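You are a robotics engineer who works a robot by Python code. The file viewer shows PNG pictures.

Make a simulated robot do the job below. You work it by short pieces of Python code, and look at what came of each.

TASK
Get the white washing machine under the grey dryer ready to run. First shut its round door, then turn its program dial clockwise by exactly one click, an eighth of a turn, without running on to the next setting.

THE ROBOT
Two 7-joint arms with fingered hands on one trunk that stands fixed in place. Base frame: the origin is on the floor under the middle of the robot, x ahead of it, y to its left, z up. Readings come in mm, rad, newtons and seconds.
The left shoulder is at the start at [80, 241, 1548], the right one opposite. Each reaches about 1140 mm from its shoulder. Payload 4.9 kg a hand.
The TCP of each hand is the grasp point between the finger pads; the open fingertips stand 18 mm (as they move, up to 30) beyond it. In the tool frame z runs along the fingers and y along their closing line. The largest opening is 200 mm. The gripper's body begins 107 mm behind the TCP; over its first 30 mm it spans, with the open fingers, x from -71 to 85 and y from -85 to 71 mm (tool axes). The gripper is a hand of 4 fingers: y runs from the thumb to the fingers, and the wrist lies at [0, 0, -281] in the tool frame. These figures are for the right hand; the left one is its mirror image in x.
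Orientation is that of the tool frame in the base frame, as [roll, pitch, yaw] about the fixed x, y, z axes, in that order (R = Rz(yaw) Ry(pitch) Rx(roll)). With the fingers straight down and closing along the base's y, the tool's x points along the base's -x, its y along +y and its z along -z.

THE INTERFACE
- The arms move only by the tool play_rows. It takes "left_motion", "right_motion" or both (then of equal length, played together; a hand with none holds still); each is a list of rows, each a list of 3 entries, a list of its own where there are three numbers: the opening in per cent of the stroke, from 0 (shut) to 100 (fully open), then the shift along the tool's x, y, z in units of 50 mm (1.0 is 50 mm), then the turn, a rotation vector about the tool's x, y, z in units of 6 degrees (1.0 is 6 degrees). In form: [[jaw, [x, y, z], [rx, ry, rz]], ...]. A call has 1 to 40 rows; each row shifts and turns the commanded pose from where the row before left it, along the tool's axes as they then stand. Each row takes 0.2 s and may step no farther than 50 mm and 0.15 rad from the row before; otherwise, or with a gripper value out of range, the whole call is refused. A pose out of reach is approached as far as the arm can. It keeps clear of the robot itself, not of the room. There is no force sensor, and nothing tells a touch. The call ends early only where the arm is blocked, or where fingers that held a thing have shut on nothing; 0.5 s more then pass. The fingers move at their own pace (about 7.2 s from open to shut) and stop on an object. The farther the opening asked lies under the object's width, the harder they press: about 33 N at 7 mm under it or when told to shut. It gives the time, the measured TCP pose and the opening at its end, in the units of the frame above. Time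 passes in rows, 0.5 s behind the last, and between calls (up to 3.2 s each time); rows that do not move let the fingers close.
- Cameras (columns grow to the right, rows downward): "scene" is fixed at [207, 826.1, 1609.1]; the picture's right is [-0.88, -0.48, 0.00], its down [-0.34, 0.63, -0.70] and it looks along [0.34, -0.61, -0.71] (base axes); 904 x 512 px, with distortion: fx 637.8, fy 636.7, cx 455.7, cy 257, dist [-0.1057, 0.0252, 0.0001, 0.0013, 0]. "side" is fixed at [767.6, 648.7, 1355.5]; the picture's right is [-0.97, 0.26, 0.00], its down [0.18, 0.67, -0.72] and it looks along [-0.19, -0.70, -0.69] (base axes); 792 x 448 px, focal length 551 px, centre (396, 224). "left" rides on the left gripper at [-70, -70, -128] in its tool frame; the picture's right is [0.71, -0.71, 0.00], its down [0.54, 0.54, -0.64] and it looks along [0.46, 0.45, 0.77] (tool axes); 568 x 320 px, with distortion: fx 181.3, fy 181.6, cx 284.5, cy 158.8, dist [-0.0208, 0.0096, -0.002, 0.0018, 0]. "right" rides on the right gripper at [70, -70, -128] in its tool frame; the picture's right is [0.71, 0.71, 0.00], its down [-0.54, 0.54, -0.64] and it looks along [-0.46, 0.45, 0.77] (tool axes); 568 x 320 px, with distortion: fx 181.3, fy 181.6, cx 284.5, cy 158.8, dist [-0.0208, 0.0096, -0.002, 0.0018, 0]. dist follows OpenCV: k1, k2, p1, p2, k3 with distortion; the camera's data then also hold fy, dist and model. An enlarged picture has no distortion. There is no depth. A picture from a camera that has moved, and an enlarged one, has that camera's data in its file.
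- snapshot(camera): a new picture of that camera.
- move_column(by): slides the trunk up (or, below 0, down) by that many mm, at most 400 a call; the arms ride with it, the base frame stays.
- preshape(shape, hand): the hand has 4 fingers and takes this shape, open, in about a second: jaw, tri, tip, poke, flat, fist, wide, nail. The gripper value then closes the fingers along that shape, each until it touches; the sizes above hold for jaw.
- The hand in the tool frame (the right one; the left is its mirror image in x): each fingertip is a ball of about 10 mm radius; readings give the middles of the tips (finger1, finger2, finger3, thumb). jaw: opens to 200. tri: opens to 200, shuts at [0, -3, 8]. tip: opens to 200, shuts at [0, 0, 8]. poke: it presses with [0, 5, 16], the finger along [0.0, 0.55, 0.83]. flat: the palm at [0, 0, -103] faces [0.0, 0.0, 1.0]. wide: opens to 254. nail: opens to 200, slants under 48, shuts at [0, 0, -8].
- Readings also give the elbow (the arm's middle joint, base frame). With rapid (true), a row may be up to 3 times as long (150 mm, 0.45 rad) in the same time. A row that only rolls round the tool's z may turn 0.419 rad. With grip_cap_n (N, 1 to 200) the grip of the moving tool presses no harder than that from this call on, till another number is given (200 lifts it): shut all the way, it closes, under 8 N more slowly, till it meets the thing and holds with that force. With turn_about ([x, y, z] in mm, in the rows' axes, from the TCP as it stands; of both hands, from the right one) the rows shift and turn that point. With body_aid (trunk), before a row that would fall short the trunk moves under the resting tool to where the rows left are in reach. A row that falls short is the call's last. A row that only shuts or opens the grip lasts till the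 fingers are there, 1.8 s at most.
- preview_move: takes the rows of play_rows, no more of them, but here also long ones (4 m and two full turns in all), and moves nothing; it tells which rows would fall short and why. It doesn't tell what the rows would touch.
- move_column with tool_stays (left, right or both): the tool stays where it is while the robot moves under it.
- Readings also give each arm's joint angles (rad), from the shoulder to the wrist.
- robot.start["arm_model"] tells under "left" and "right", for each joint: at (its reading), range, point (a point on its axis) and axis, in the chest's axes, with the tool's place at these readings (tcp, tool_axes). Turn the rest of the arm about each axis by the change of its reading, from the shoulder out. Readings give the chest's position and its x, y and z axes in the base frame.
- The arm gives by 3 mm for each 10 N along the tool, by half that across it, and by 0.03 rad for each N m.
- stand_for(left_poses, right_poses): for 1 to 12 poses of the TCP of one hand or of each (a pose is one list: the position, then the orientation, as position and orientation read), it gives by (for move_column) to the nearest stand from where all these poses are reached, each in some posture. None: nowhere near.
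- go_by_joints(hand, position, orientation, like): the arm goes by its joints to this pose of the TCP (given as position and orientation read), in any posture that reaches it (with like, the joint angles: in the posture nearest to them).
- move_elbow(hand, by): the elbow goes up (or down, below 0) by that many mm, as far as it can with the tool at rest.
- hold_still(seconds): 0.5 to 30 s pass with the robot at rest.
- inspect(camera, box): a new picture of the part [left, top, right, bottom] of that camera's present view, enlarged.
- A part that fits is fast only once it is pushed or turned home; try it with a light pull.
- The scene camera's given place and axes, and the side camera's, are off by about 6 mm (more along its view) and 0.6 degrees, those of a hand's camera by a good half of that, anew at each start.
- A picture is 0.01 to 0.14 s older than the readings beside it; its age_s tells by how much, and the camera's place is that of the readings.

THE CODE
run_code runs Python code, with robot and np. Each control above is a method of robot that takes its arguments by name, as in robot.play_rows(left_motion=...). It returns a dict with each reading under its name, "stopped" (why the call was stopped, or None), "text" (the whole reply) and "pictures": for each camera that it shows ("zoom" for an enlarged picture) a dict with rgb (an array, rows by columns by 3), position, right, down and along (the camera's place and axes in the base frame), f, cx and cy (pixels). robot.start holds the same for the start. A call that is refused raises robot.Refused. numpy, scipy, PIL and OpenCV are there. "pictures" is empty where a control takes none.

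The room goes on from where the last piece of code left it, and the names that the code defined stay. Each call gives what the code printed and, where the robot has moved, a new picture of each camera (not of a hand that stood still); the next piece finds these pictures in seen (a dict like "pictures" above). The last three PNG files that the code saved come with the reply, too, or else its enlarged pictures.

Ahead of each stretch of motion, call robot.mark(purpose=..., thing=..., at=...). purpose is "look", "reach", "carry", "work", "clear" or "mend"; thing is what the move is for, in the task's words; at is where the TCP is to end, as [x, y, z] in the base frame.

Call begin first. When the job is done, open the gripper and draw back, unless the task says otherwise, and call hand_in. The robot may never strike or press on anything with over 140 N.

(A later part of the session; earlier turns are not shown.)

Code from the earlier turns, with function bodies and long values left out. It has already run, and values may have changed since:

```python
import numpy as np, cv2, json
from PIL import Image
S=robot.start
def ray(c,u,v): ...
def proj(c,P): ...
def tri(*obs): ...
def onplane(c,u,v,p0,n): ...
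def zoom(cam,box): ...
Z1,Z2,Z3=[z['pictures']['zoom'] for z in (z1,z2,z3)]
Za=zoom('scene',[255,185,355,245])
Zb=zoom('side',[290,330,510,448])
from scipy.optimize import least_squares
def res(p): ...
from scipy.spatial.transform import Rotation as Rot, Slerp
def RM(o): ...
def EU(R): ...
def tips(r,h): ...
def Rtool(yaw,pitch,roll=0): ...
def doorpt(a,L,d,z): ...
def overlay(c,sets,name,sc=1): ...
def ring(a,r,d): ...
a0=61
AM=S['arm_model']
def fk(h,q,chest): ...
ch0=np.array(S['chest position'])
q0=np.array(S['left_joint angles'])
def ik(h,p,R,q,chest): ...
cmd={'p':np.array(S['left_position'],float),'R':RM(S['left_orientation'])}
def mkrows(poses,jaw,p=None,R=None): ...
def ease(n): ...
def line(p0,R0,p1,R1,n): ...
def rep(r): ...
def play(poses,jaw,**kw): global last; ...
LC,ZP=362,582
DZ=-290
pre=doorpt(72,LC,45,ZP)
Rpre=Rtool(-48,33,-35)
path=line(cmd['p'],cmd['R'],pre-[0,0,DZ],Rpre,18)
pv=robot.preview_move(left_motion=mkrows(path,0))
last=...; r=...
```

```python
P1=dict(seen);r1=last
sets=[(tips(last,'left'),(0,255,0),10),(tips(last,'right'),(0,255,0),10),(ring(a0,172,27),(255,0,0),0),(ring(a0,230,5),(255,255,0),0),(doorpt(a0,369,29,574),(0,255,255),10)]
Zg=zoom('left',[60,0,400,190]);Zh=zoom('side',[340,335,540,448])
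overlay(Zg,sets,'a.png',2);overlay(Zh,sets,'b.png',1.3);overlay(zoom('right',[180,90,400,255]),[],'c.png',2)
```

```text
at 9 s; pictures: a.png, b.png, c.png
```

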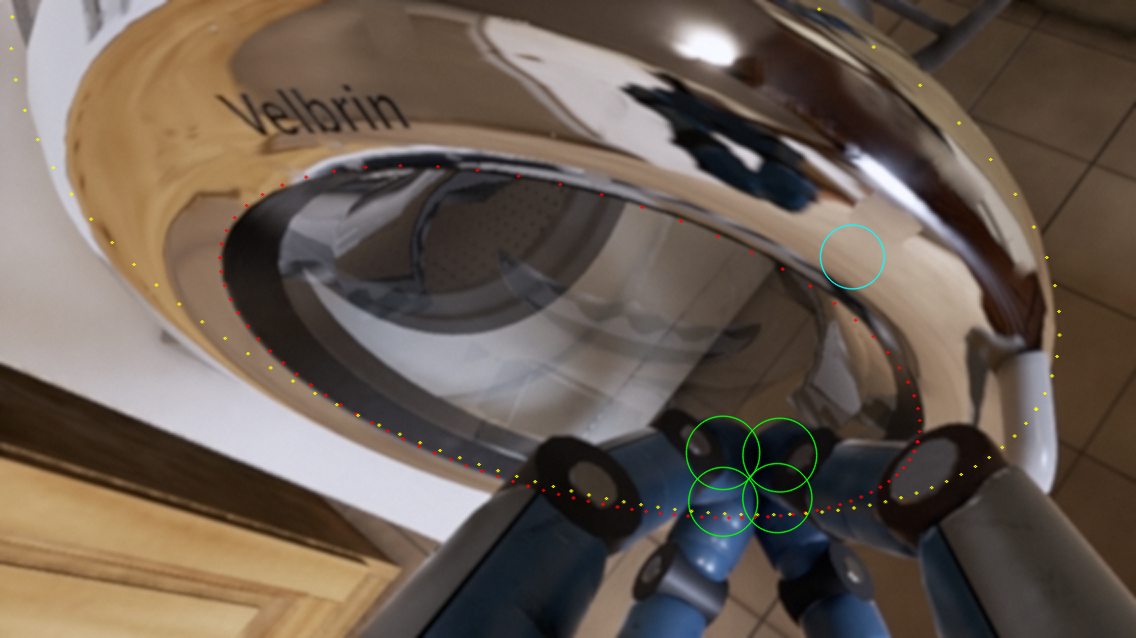

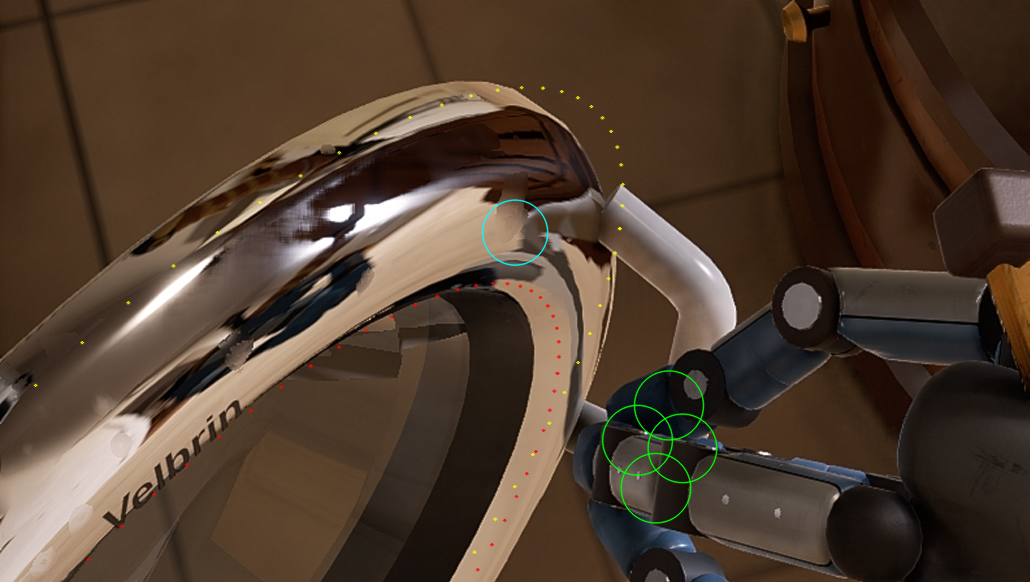

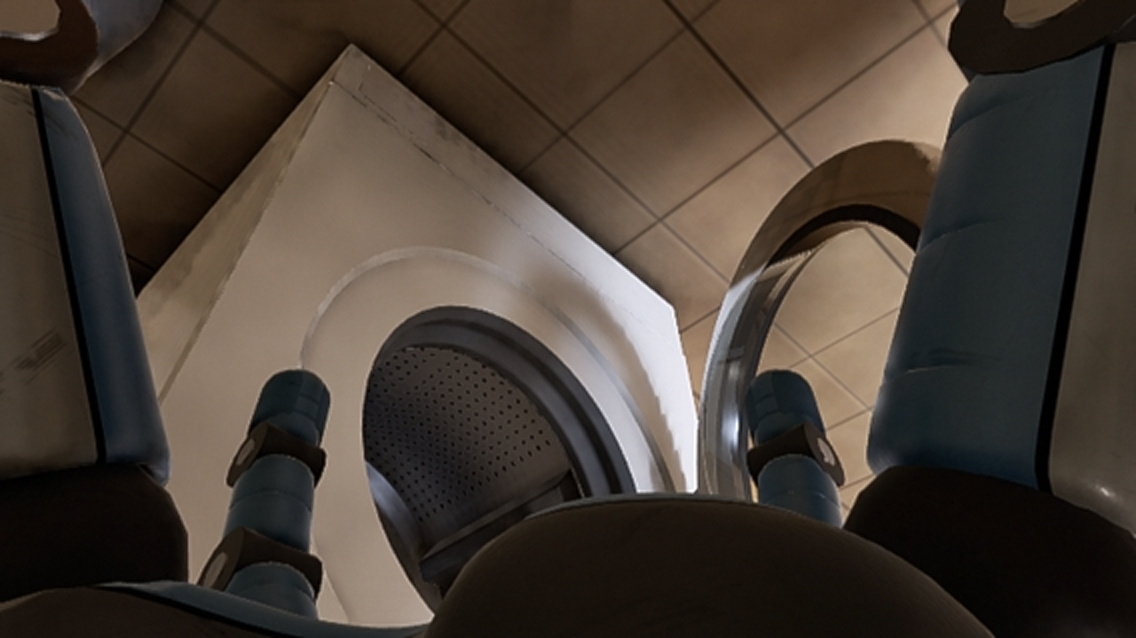

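```python
def arcpose(a):
    s=np.clip((72-a)/67,0,1)
    return doorpt(a,LC,45,ZP),Rtool(-48+32*s**1.4,33-7*s,-35)
arc=[arcpose(72-67*s) for s in ease(30)]
rows=mkrows(arc,0);print(max(np.linalg.norm(r[1]) for r in rows)*50)
print(robot.preview_move(left_motion=mkrows(arc+[arcpose(-3)],0))['text'])
pr=np.array(last['right_position']);Rr=RM(last['right_orientation'])
RF=np.array([pr+Rr@np.array([np.cos(t)*rr,np.sin(t)*rr,z]) for t in np.arange(4)*np.pi/2 for rr,z in zip(np.linspace(115,60,10),np.linspace(12,-110,10))])
q=np.array(last['left_joint angles']);ch=np.array(last['chest position'])
for P,R in (arc+[arcpose(-3)])[10::2]:
    q,e=ik('left',P,R,q,ch);pts=fk('left',q,ch)[2]
    sph=[(P+R@np.array(v),rad) for v,rad in [((0,0,-130),78),((0,0,-50),70),((0,0,-281),48),((-70,-70,-128),25),((0,0,-200),45)]]+[(pts[5]+(pts[4]-pts[5])*s,42) for s in (.2,.4)]
    print(P.round(),[int(np.min(np.linalg.norm(RF-c,axis=1))-rad-14) for c,rad in sph],q.round(2))
```

```text
18.817562743562984
every row is in reach
left fingertips at the last pose, as now bent (base frame): [[905.0, 17.0, 587.0], [899.0, 21.0, 573.0], [894.0, 7.0, 571.0], [899.0, 2.0, 585.0]]
[611. 180. 582.] [211, 166, 365, 223, 299, 386, 408] [ 0.25 -0.18  0.02  1.65  1.01 -1.02  0.83]
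[633. 151. 582.] [174, 133, 326, 190, 261, 353, 381] [ 0.22 -0.17 -0.04  1.63  0.98 -0.9   0.91]
[657. 123. 582.] [138, 103, 286, 158, 222, 318, 351] [ 0.19 -0.15 -0.1   1.6   0.93 -0.78  1.  ]
[685.  97. 582.] [103, 79, 246, 131, 183, 283, 320] [ 0.16 -0.1  -0.17  1.55  0.86 -0.66  1.12]
[714.  75. 582.] [74, 65, 207, 110, 148, 248, 289] [ 0.13 -0.05 -0.22  1.49  0.77 -0.54  1.26]
[744.  58. 582.] [52, 61, 172, 99, 116, 215, 258] [ 0.09  0.01 -0.25  1.42  0.65 -0.44  1.44]
[772.  44. 582.] [39, 68, 140, 98, 91, 185, 229] [ 0.03  0.07 -0.25  1.34  0.49 -0.36  1.65]
[798.  34. 582.] [35, 80, 114, 105, 73, 158, 203] [-0.07  0.13 -0.21  1.27  0.31 -0.31  1.86]
[820.  27. 582.] [38, 94, 94, 115, 62, 137, 182] [-0.16  0.19 -0.13  1.19  0.15 -0.27  2.04]
[836.  23. 582.] [44, 106, 80, 124, 57, 121, 165] [-0.24  0.23 -0.04  1.13  0.03 -0.25  2.16]
[892.  14. 582.] [85, 129, 70, 157, 79, 95, 129] [-0.25  0.39 -0.03  0.9   0.03 -0.17  2.16]
at 9 s; pictures: scene, side
```

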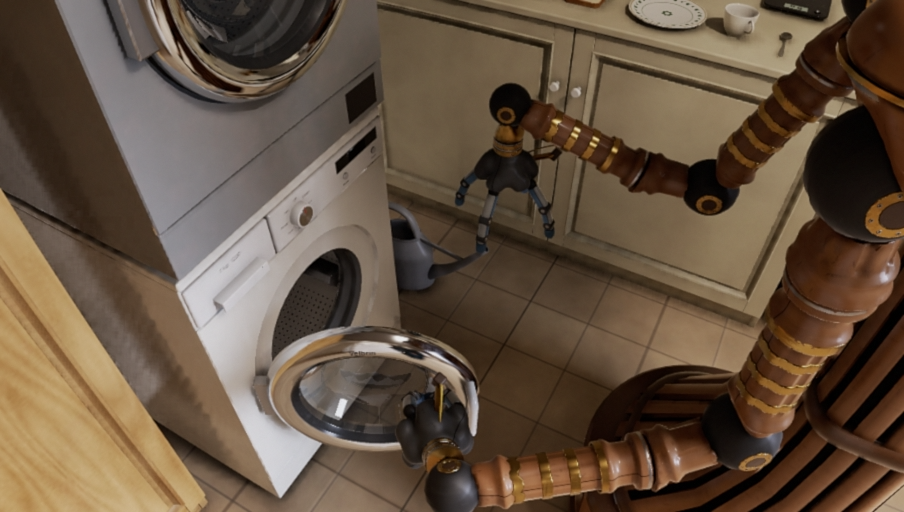

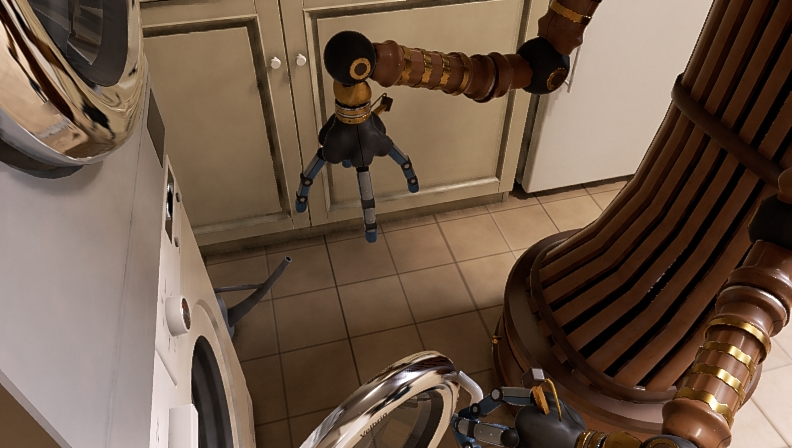

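```python
def arcpose(a):
    s=np.clip((72-a)/67,0,1)
    return doorpt(a,LC,45,ZP),Rtool(-48+31*s**1.7,33-7*s,-35)
arc=[arcpose(72-67*s) for s in ease(28)]
robot.mark(purpose='work',thing='round door of the washing machine',at=arc[-1][0].round().tolist())
r=play(arc,0)
Zi=zoom('side',[150,260,370,448]);Zj=zoom('scene',[230,190,470,430]);Zk=zoom('left',[100,0,440,190])
```

```text
stopped None t 15.5 pos [839.2, 20.4, 583.5] err [-2.4 -0.9  1.5] rot err [-0.21  0.02  0.05] w 16.4
 tips [[-14.1, -0.5, 5.5], [-0.7, 13.0, 4.9], [15.3, -0.3, 5.6], [-0.1, -11.8, 6.5]] q [-0.234, 0.227, -0.058, 1.145, 0.038, -0.253, 2.152] chest [4.0, -0.6, 1257.6] right [623.3, -147.5, 663.0]
at 17 s; pictures: scene, left, side, 036_zoom.png, 037_zoom.png, 038_zoom.png
```

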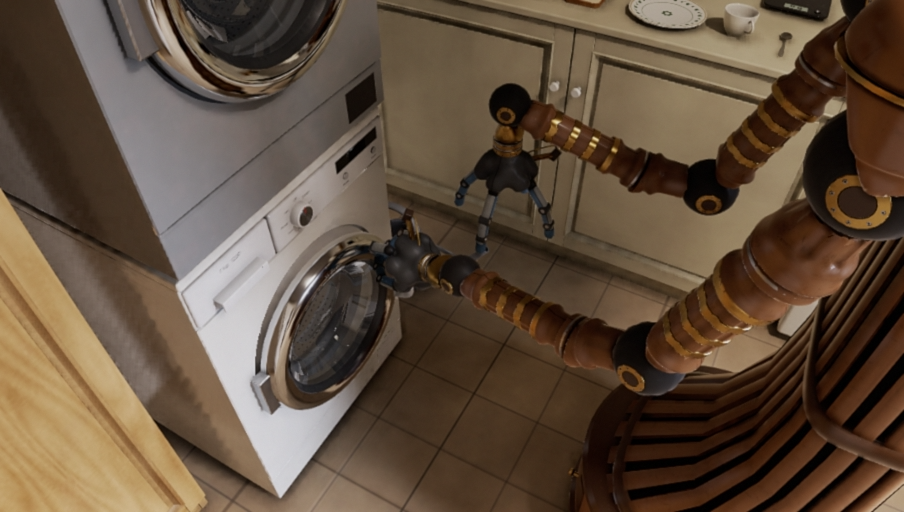

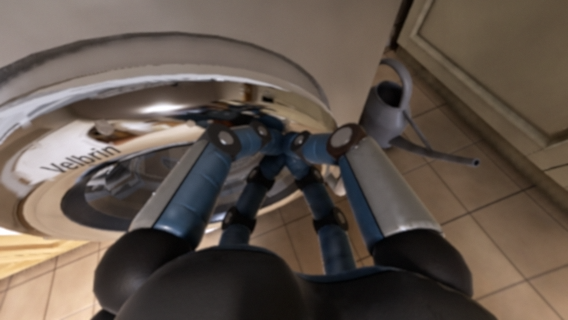

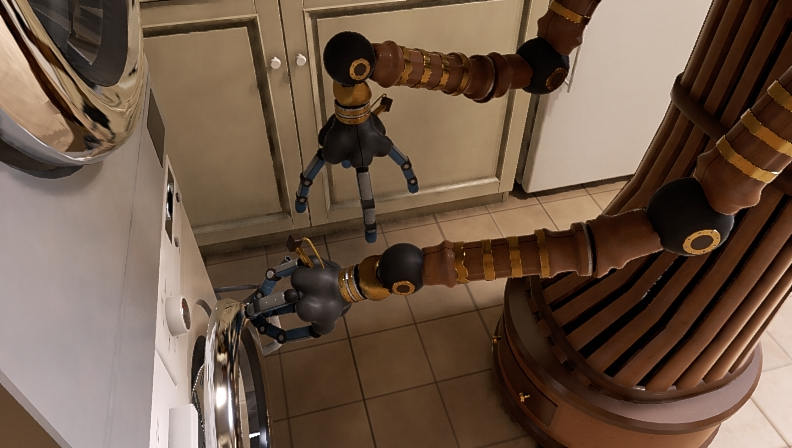

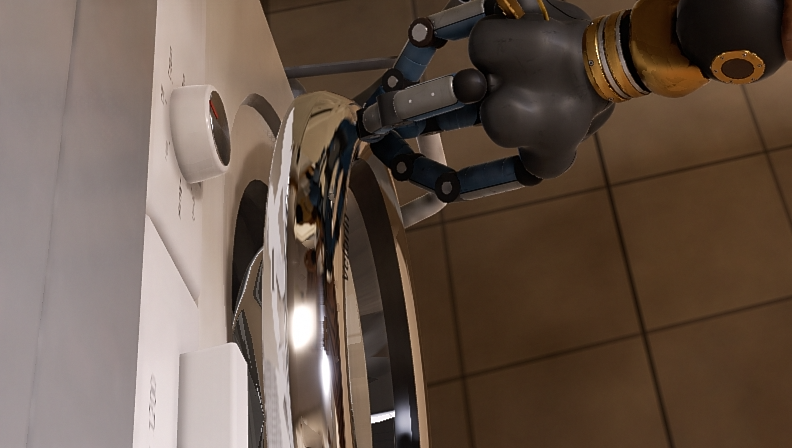

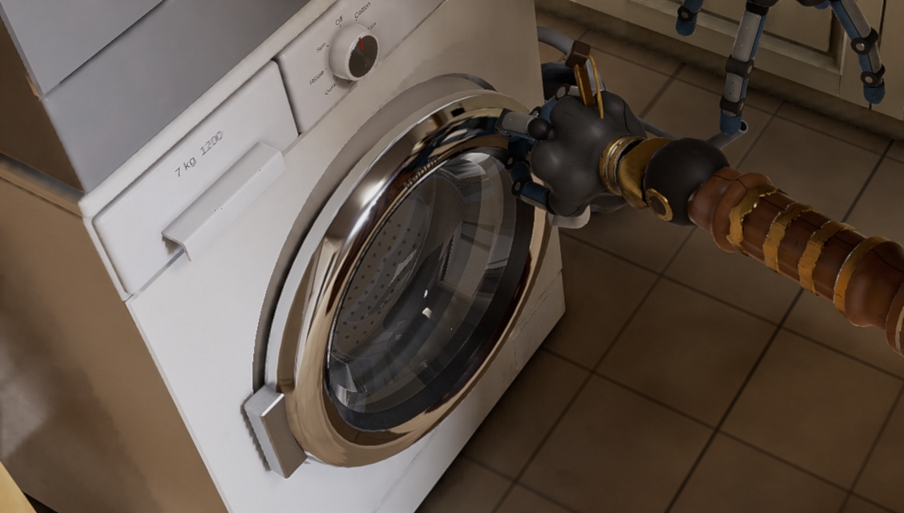

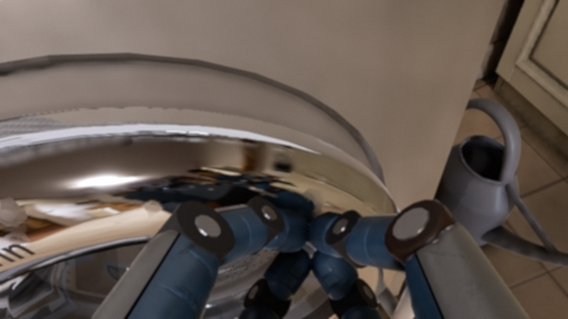

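```python
P2=dict(seen);r2=last
Zl=zoom('side',[185,290,285,400]);Zm=zoom('scene',[300,220,400,300]);Zn=zoom('left',[0,100,160,190])
s=robot.snapshot(camera='right');print(s['text'])
Zo=zoom('right',[190,120,370,255])
a=np.vstack([cv2.resize(Zl['rgb'],(792,448)),Zm['rgb'][:,:792]])
Image.fromarray(Zl['rgb']).save('a.png');Image.fromarray(Zm['rgb']).save('b.png');Image.fromarray(np.vstack([Zn['rgb'],Zo['rgb']])).save('c.png')
```

```text
taken
at 21 s; pictures: a.png, b.png, c.png
```

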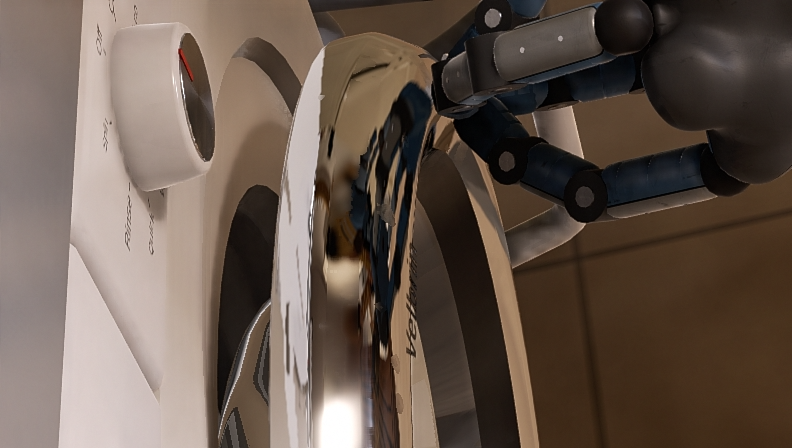

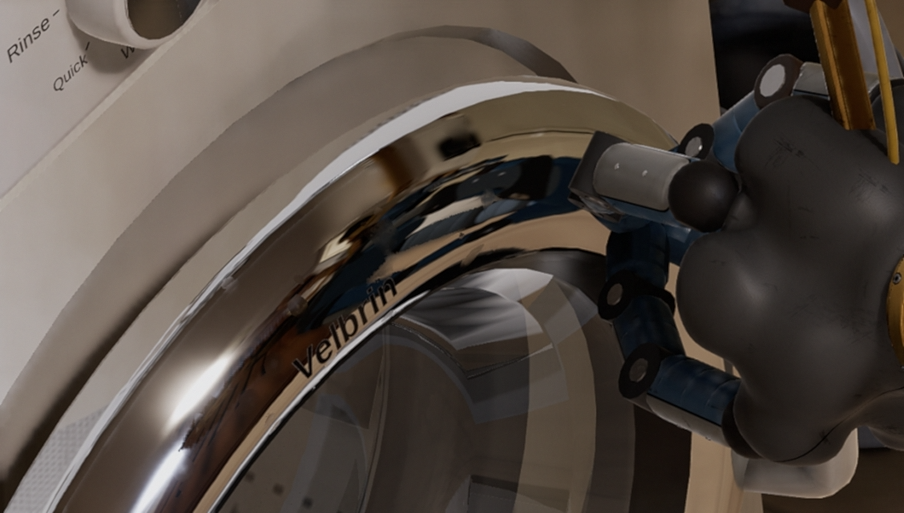

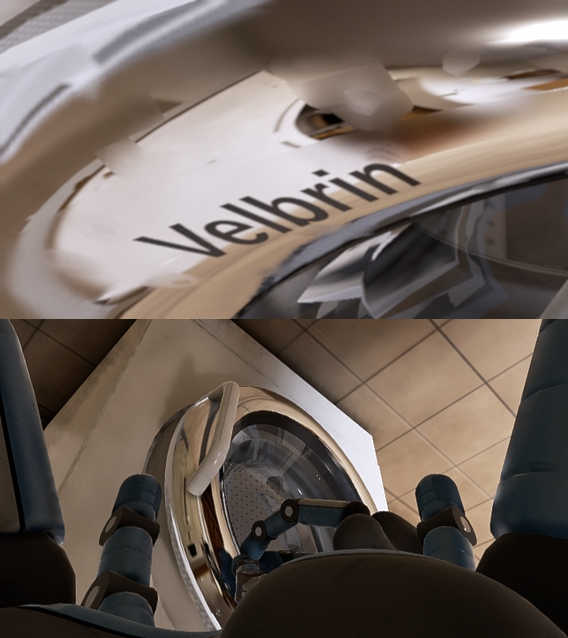

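```python
V=tri((Zm,309,376),(Zl,414,350));N=tri((Zm,397,293),(Zl,418,260));print(V,N)
print('left cam',tri((Zm,309,376),(Zn,212,259)),tri((Zm,397,293),(Zn,416,184)))
print('first, left cam',tri((Zb,263,409),(Zg,263/2,135/2)),tri((Zb,351,331),(Zg,407/2,128/2)))
print('V,n at z=619 left',onplane(Zn,212,259,[0,0,619],[0,0,1]),onplane(Zn,416,184,[0,0,619],[0,0,1]))
print('V,n at z=619 left first',onplane(Zg,263/2,135/2,[0,0,619],[0,0,1]),onplane(Zg,407/2,128/2,[0,0,619],[0,0,1]))
print('V,n at z=619 side',onplane(Zl,414,350,[0,0,619],[0,0,1]),onplane(Zl,418,260,[0,0,619],[0,0,1]))
print('handle bottom bend',tri((Zm,835,478),(Zl,572,218)))
# collar outer edge on panel plane
pts=np.array([onplane(Zj,u,v,[941,0,0],[1,0,0]) for u,v in [(253,380),(256,330),(272,270),(305,200),(350,135),(400,90),(450,73),(480,78)]]);print(pts.round())
f=least_squares(lambda p:np.hypot(pts[:,1]-p[0],pts[:,2]-p[1])-p[2],[146,437,230]);print(f.x)
print(tips(last,'left').round(1))
```

```text
(array([880.5, 162.7, 617.7]), [0.6, 0.6]) (array([877. , 120.3, 616.9]), [3.0, 3.0])
left cam (array([868.2, 173.5, 633.6]), [1.4, 1.4]) (array([865.2, 129.4, 633.8]), [1.3, 1.3])
first, left cam (array([722.2, 306.9, 624.3]), [0.4, 0.4]) (array([682.1, 284.9, 624.5]), [0.8, 0.8])
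V,n at z=619 left [882.10330926 195.38416079 619.        ] [878.94849495 145.07778038 619.        ]
V,n at z=619 left first [733.18335423 304.97891943 619.        ] [691.56476185 281.23649994 619.        ]
V,n at z=619 side [880.27797373 164.25965754 619.        ] [876.41614722 125.4891373  619.        ]
handle bottom bend (array([835.7, -69.1, 355.4]), [1.9, 1.9])
[[941. 366. 499.]
 [941. 343. 555.]
 [941. 303. 604.]
 [941. 242. 645.]
 [941. 166. 668.]
 [941.  86. 663.]
 [941.   6. 623.]
 [941. -42. 576.]]
[143.17213168 438.55820541 230.44273886]
[[851.1  24.8 591.7]
 [843.7  30.6 575.2]
 [836.2  11.9 569.9]
 [844.9   8.6 586.8]]
at 21 s; pictures: none, as the robot has not moved
```

```python
arc=[arcpose(5-6*s) for s in ease(7)]
robot.mark(purpose='work',thing='round door of the washing machine',at=arc[-1][0].round().tolist())
r=play(arc,0);print(cmd['p'],tips(last,'left').round(1))
Zl2=zoom('side',[185,290,285,400]);Zm2=zoom('scene',[300,220,400,300]);Zo2=zoom('right',[190,120,370,255])
```

```text
stopped None t 23.0 pos [871.3, 16.2, 582.2] err [-8.   0.9  0.2] rot err [-0.22 -0.15  0.06] w 18.2
 tips [[-10.1, 0.4, 3.5], [1.6, 14.0, 5.3], [13.8, -1.2, 5.8], [0.1, -11.8, 3.7]] q [-0.234, 0.314, -0.056, 1.016, 0.054, -0.209, 2.138] chest [2.7, -0.1, 1258.5] right [622.9, -147.4, 663.2]
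[879.32462485  15.26977606 582.        ] [[879.5  20.1 587.9]
 [875.   26.1 571.5]
 [869.3   7.6 570.1]
 [874.5   5.1 586.6]]
at 23 s; pictures: scene, left, side, 046_zoom.png, 047_zoom.png, 048_zoom.png
```

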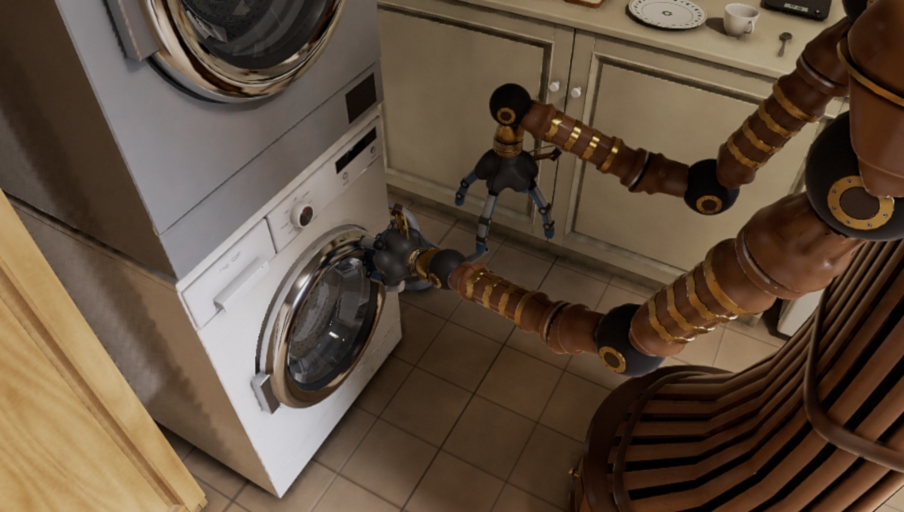

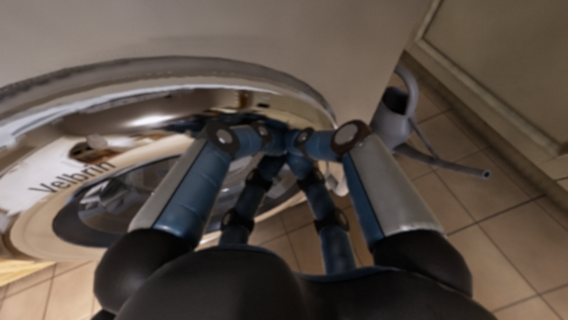

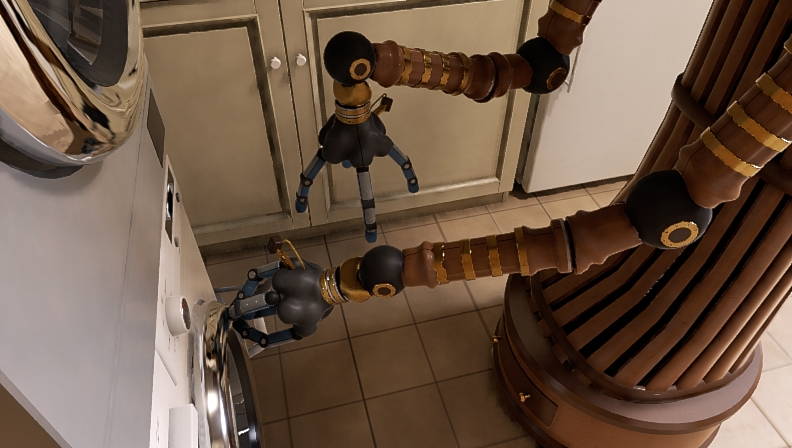

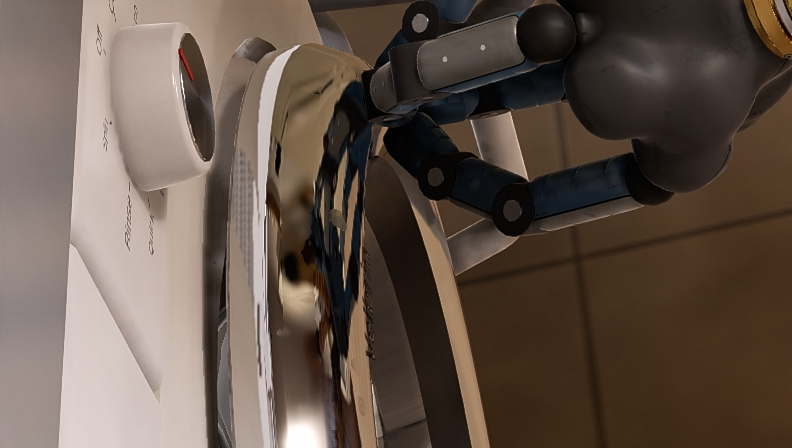

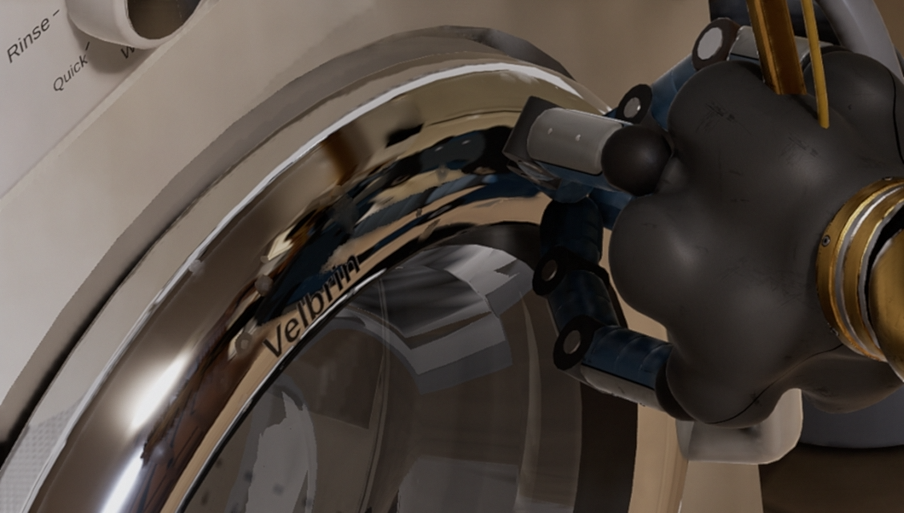

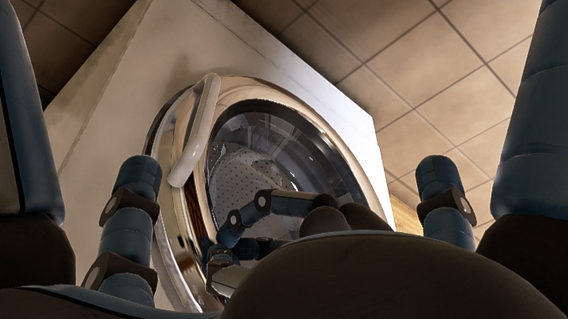

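```python
print(tri((Zm2,279,359),(Zl2,374,352)),tri((Zm2,359,271),(Zl2,372,262)),tri((Zm2,779,446),(Zl2,512,226)))
arc=[arcpose(-1-1.3*s) for s in ease(3)]
robot.mark(purpose='work',thing='round door of the washing machine',at=arc[-1][0].round().tolist())
r=play(arc,0);print(cmd['p'],tips(last,'left').round(1))
Zl3=zoom('side',[185,290,285,400]);Zm3=zoom('scene',[300,220,400,300]);Zo3=zoom('right',[190,120,370,255])
```

```text
(array([895. , 159.7, 616.4]), [0.1, 0.1]) (array([893.8, 118.2, 618.1]), [2.4, 2.4]) (array([867. , -75.4, 351.5]), [2.1, 2.1])
stopped None t 24.1 pos [871.0, 15.1, 584.1] err [-16.6   0.6   2.1] rot err [ 0.02 -0.21  0.31] w 13.4
 tips [[-6.8, 2.3, 2.1], [2.1, 9.9, 5.1], [9.8, -0.1, 4.5], [0.1, -7.9, 2.9]] q [-0.227, 0.321, -0.068, 1.005, 0.07, -0.204, 2.124] chest [0.8, 0.2, 1258.1] right [622.5, -146.7, 664.2]
[887.56396112  14.4856983  582.        ] [[876.3  19.5 587. ]
 [874.3  21.3 575.3]
 [869.9   9.5 574.9]
 [873.4   7.5 586.8]]
at 24 s; pictures: scene, left, side, 051_zoom.png, 052_zoom.png, 053_zoom.png
```

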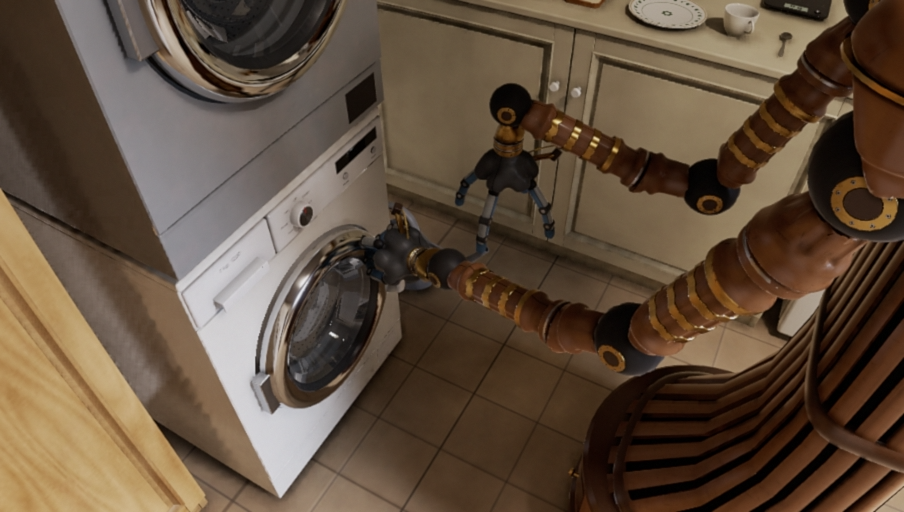

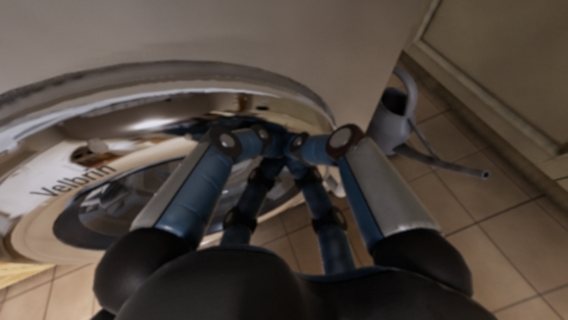

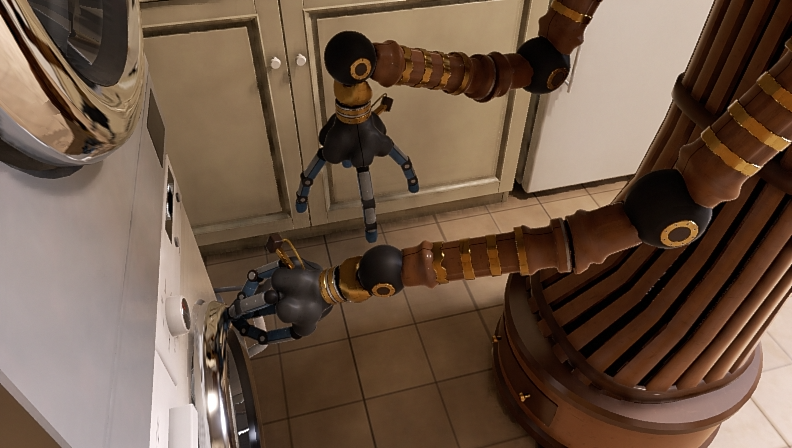

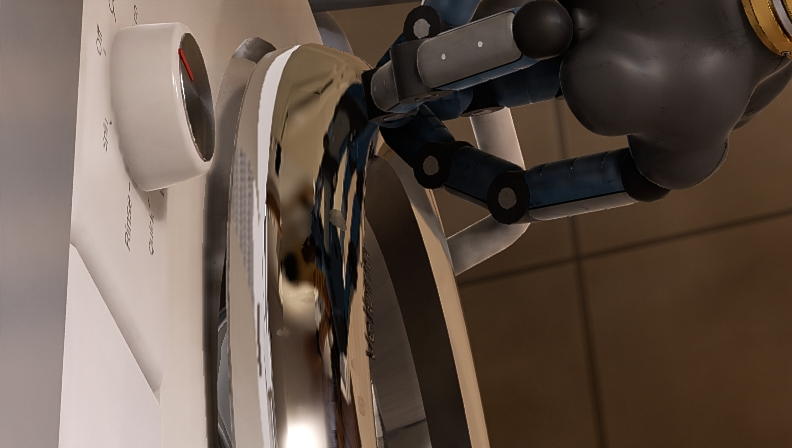

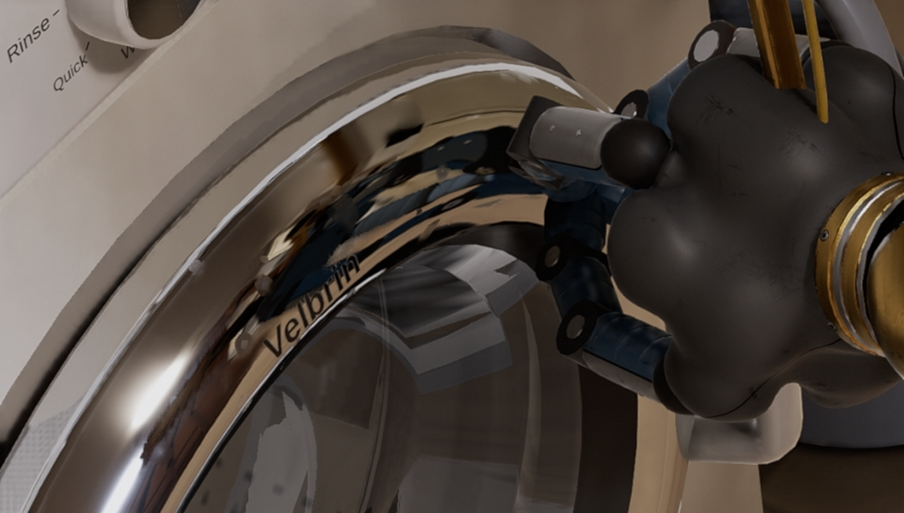

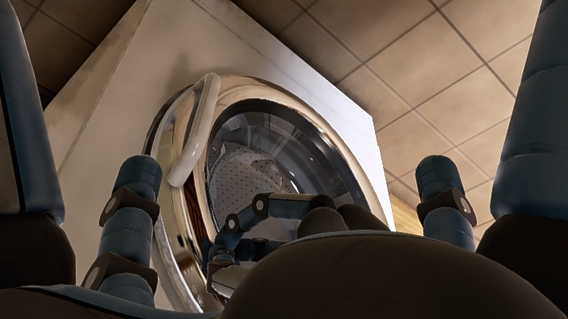

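```python
Zp=zoom('side',[170,372,302,447]);Zq=zoom('scene',[240,300,390,415]);Zr=zoom('right',[225,135,305,215])
Image.fromarray(Zp['rgb']).save('a.png');Image.fromarray(Zq['rgb']).save('b.png')
g=(255*(Zr['rgb']/255.)**0.55).astype(np.uint8);Image.fromarray(cv2.resize(g,None,fx=2,fy=2,interpolation=cv2.INTER_CUBIC)).save('c.png')
```

```text
at 24 s; pictures: a.png, b.png, c.png
```

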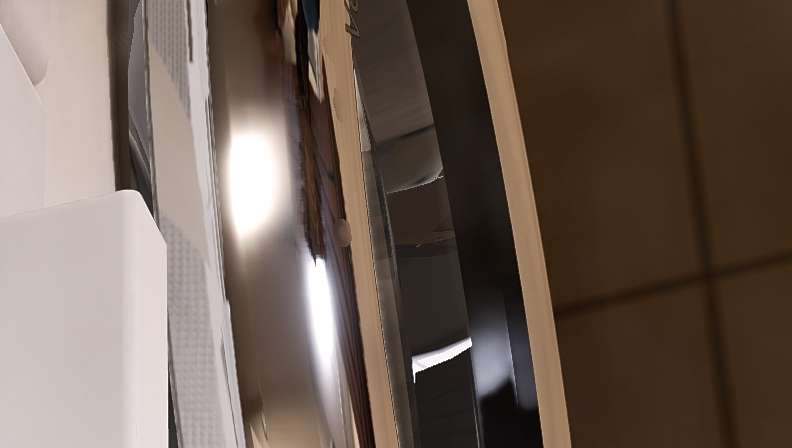

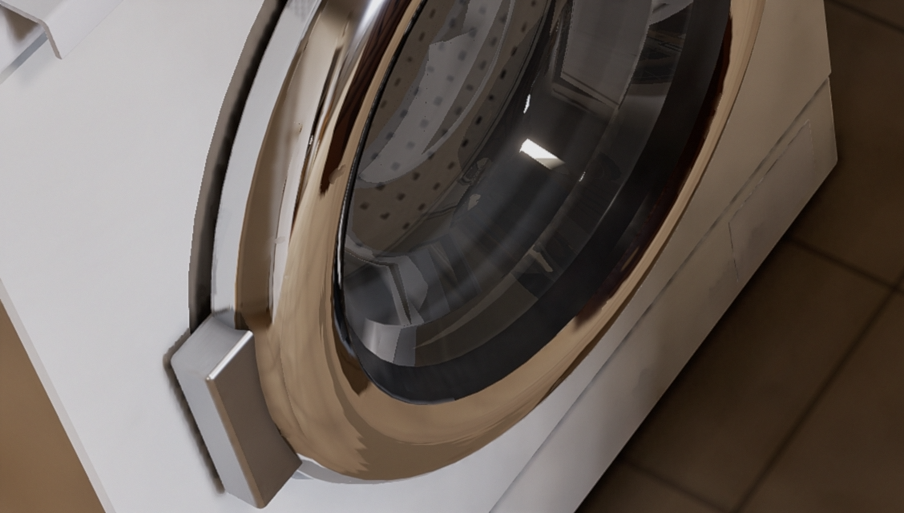

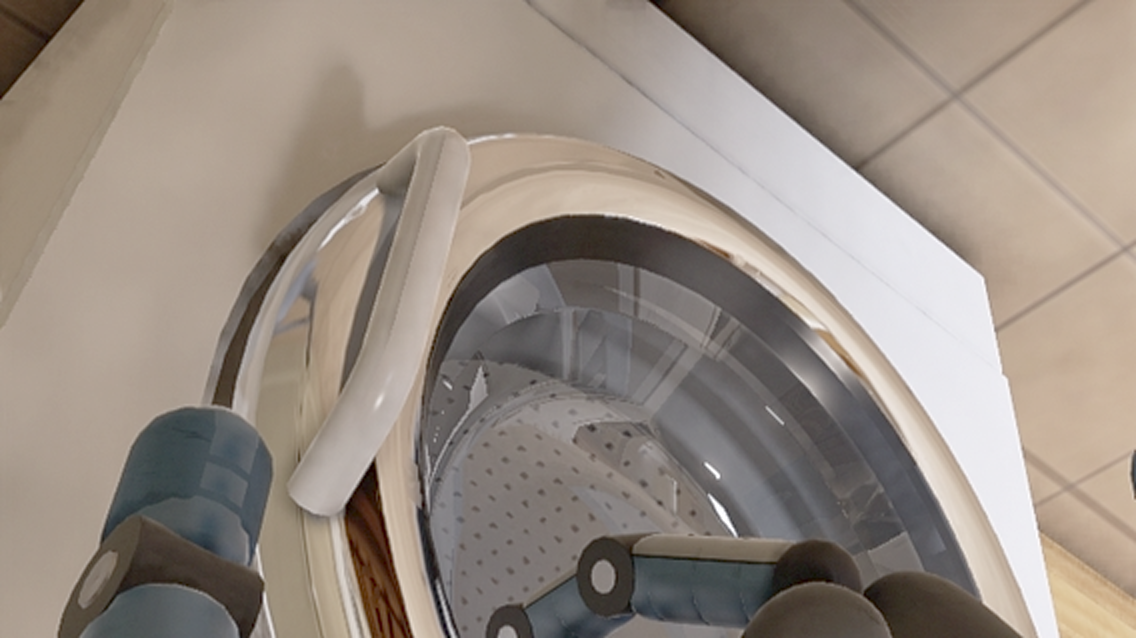

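```python
from scipy.ndimage import map_coordinates, gaussian_filter
def circ(p,n=720):
    a=np.radians(p[3]);e=np.array([-np.sin(a),-np.cos(a),0]);th=np.linspace(0,2*np.pi,n)
    return p[:3]+p[4]*(np.outer(np.cos(th),e)+np.outer(np.sin(th),[0,0,1]))
def cres(p,obs):
    out=[]
    for cam,pts in obs:
        U=proj(cam,circ(p))
        for uv in pts:
            i=np.argmin(np.linalg.norm(U[:-1]-uv,axis=1));t=U[i+1]-U[i-1 if i else -2];t/=np.linalg.norm(t);d=uv-U[i];out.append(t[0]*d[1]-t[1]*d[0])
    return np.array(out)
def refine(p,obs,w=4):
    new=[]
    for cam,pts in obs:
        U=proj(cam,circ(p));G=gaussian_filter(cam['rgb'].astype(float).mean(2),0.8);o=[]
        for uv in np.array(pts,float):
            i=np.argmin(np.linalg.norm(U[:-1]-uv,axis=1));t=U[i+1]-U[i-1];t/=np.linalg.norm(t);nn=np.array([-t[1],t[0]])
            s=np.arange(-w,w+.01,.25);pr=sum(map_coordinates(G,(uv+k*t+np.outer(s,nn))[:,::-1].T,order=1,mode='nearest') for k in range(-4,5))
            o.append(uv+nn*s[np.argmax(abs(np.gradient(pr)))])
        new.append((cam,o))
    return new
col=[(Zl3,[(236,52),(225,80),(207,190),(203,260),(203,330),(206,400)]),(Zp,[(108,20),(111,100),(115,180)]),(Zm3,[(6,392),(50,325),(100,258),(200,155),(300,78),(400,33),(450,26),(500,31),(550,56)]),(Zq,[(260,8),(235,68),(210,145),(195,220),(189,300)])]
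dr=[(Zl3,[(262,58),(249,82),(240,120),(232,180),(228,250),(227,320),(230,400)]),(Zp,[(144,20),(149,120),(156,205),(171,390),(177,440)]),(Zm3,[(8,453),(50,385),(100,313),(200,194),(300,113),(400,64),(470,55)]),(Zq,[(283,8),(255,75),(232,150),(217,225),(211,300)])]
for nm,ob,x in(('collar',col,941),('door',dr,928)):
    p=least_squares(cres,[x,143,438,0,230],args=(ob,),loss='soft_l1').x
    ob=refine(p,ob);f=least_squares(cres,p,args=(ob,),loss='soft_l1');print(nm,f.x.round(2),f.fun.round(1))
# dial circles
face=[(Za,[(487,183),(515,198),(524,235),(515,280),(490,325),(460,349),(435,351),(414,332),(408,295),(416,250),(435,212)]),(Z3,[(319,143),(331,165),(340,205),(342,235),(336,259),(323,243),(314,205),(310,170)])]
f=least_squares(cres,[920,146,763,0,23],args=(face,),loss='soft_l1');print('dial face',f.x.round(2),f.fun.round(1))
base=[(Za,[(415,135),(385,150),(355,185),(333,230),(322,280),(327,320),(340,341)]),(Z3,[(254,140),(248,165),(248,200),(253,240),(262,272),(272,286)])]
f=least_squares(cres,[941,146,763,0,29],args=(base,),loss='soft_l1');print('dial base',f.x.round(2),f.fun.round(1))
fr=[(Za,[(480,164),(512,180),(526,225),(516,290),(485,340),(435,364),(400,345),(390,295),(402,240),(435,187)]),(Z3,[(308,133),(304,170),(308,215),(318,255),(330,272)])]
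f=least_squares(cres,[922,146,763,0,27],args=(fr,),loss='soft_l1');print('dial front',f.x.round(2),f.fun.round(1))
```

```text
collar [9.4529e+02 1.3771e+02 4.2551e+02 2.5000e-01 2.3473e+02] [-3.7 -0.8  0.1  0.4 -0.2 -0.4  0.1  0.4  0.3 -0.  -0.4 -0.2 -0.   0.7
  1.   0.1  0.6 -0.8 -0.7 -0.7 -0.3  0.1  0.9]
door [9.3788e+02 1.3851e+02 4.2727e+02 4.9000e-01 2.2527e+02] [ 0.1  0.   0.5 -0.   2.6 -0.5 -0.6 -1.4 -0.9 -1.3  7.2  3.8 -0.3  0.2
  0.8 -1.4  1.   2.3 -3.4 -0.1 -0.6 -0.5 -0.2  0.6]
dial face [9.2052e+02 1.4482e+02 7.6466e+02 1.5000e-01 2.1140e+01] [-0.5 -0.   0.3 -0.2  0.3  0.2 -1.  -1.1 -0.9  1.4  3.6 -3.2 -0.1  1.
  1.5  5.4  2.   0.  -0.5]
dial base [938.29 141.37 762.4    7.1   29.91] [-0.9  2.9  1.3 -0.6 -0.5  0.  -0.3 -0.9  0.5 -0.4 -0.7  0.6  1.3]
dial front [9.2176e+02 1.4571e+02 7.6563e+02 6.1000e-01 2.4840e+01] [ 1.3 -2.  -1.2  2.9  3.8 -0.9 -2.1 -1.4  0.6  2.8 -3.3 -1.8  0.4  2.8
  6.5]
at 24 s; pictures: none, as the robot has not moved
```

```python
D=np.array([920.5,145.5,764.]);Rd=Rtool(0,0,-45)
B=[cmd['p'].copy(),np.array([795,22,595.]),np.array([805,D[1],D[2]]),np.array([884,D[1],D[2]])]
sl=Slerp([0,1],Rot.from_matrix([cmd['R'],Rd]));path=[]
for t in ease(19):
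    P=(1-t)**3*B[0]+3*t*(1-t)**2*B[1]+3*t*t*(1-t)*B[2]+t**3*B[3]
    path.append((P,sl(float(np.clip(3*t*t-2*t**3,0,1))).as_matrix()))
jaw=[0]*3+[39]*16
pv=robot.preview_move(left_motion=mkrows(path,jaw));print(pv['text'])
print(np.array([p for p,_ in path]).round().tolist())
print([min(int(np.min(np.linalg.norm(RF-(P+R@np.array(v)),axis=1))-rad-14) for v,rad in [((0,0,-130),78),((0,0,-50),80),((0,0,-281),48),((-70,-70,-128),25),((0,0,-200),45)]) for P,R in path])
if pv['text'].startswith('every row'):
    robot.mark(purpose='reach',thing='program dial',at=B[3].round().tolist())
    r=play(path,jaw)
    Zl4=zoom('side',[185,290,285,400]);Zs=zoom('scene',[260,175,400,265]);Zt=zoom('left',[204,70,364,190])
    Image.fromarray(Zl4['rgb']).save('a.png');Image.fromarray(Zs['rgb']).save('b.png')
    overlay(Zt,[(circ(np.r_[D,0,21.1],40),(0,255,255),0),(D,(0,255,255),0),(tips(last,'left'),(0,255,0),10)],'c.png',2)
```

```text
every row is in reach
left fingertips at the last pose, as now bent (base frame): [[885.0, 152.0, 769.0], [887.0, 151.0, 757.0], [887.0, 139.0, 758.0], [885.0, 140.0, 771.0]]
[[881.0, 15.0, 583.0], [873.0, 17.0, 586.0], [863.0, 20.0, 590.0], [853.0, 25.0, 597.0], [844.0, 31.0, 607.0], [835.0, 40.0, 619.0], [828.0, 51.0, 634.0], [824.0, 63.0, 651.0], [822.0, 76.0, 669.0], [822.0, 89.0, 687.0], [825.0, 102.0, 705.0], [830.0, 114.0, 721.0], [836.0, 124.0, 735.0], [845.0, 132.0, 746.0], [854.0, 138.0, 754.0], [863.0, 142.0, 759.0], [871.0, 144.0, 762.0], [879.0, 145.0, 764.0], [884.0, 146.0, 764.0]]
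[73, 70, 63, 56, 51, 49, 51, 57, 66, 78, 90, 103, 114, 125, 134, 141, 147, 149, 148]
stopped None t 29.0 pos [883.2, 145.4, 767.0] err [-0.8 -0.1  3. ] rot err [ 0.18  0.25 -0.02] w 77.9
 tips [[-47.4, -0.1, 8.1], [0.5, 48.7, 8.2], [48.4, 0.3, 8.6], [-0.6, -49.2, 8.2]] q [-0.962, 0.271, 1.018, 1.365, -0.679, 0.07, 2.805] chest [4.8, -0.9, 1257.1] right [623.2, -148.6, 661.9]
at 29 s; pictures: scene, left, side, a.png, b.png, c.png
```

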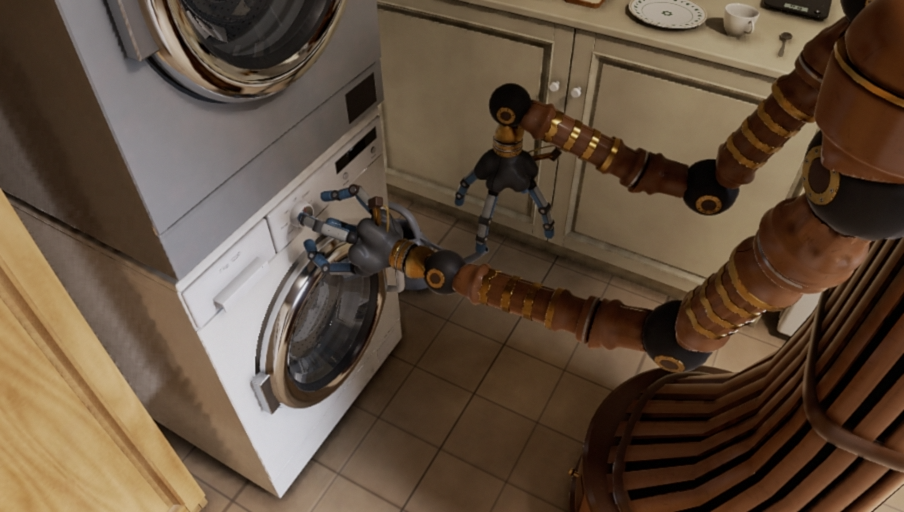

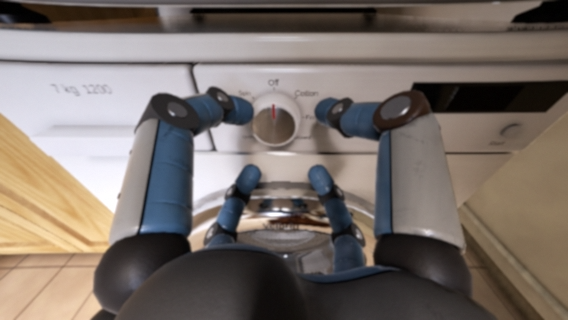

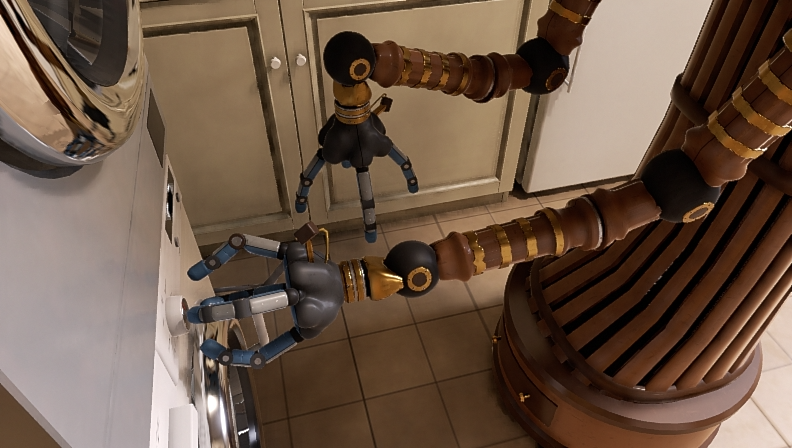

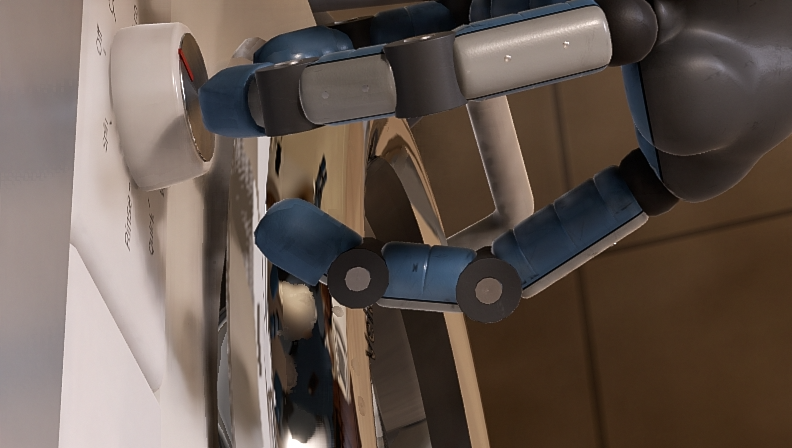

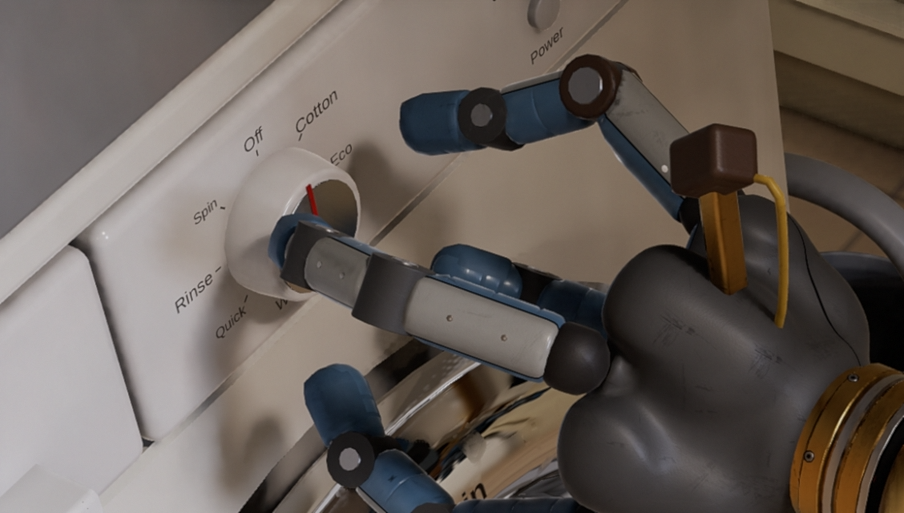

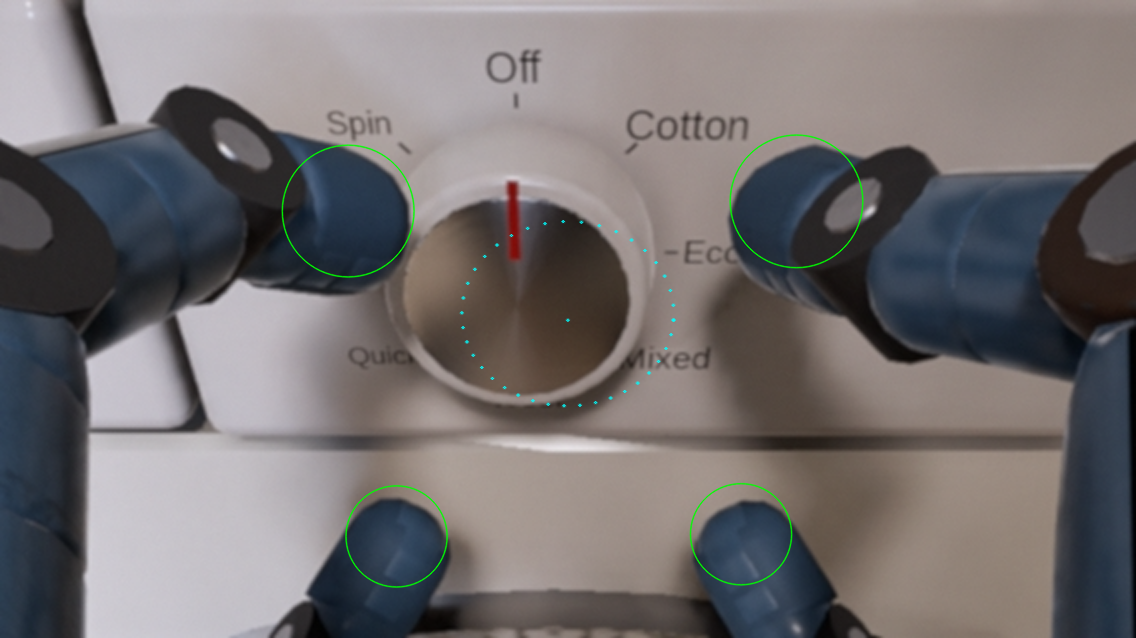

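```python
P4=dict(seen);r4=last
Zu=zoom('left',[395,65,545,155]);Zv=zoom('side',[150,222,282,297]);Zw=zoom('left',[30,50,220,160])
Image.fromarray(np.vstack([Zu['rgb'],Zw['rgb']])).save('a.png');Image.fromarray(Zv['rgb']).save('b.png')
Zx=zoom('scene',[310,130,400,195]);Zy=zoom('scene',[195,225,295,285])
Image.fromarray(np.vstack([Zx['rgb'],Zy['rgb']])).save('c.png');print(Zu['rgb'].shape,Zx['rgb'].shape,Zt['rgb'].shape,Zt['position'],Zu['position'])
```

```text
(319, 568, 3) (513, 904, 3) (319, 568, 3) [754.3 145.5 864. ] [754.3 145.5 864. ]
at 29 s; pictures: a.png, b.png, c.png
```

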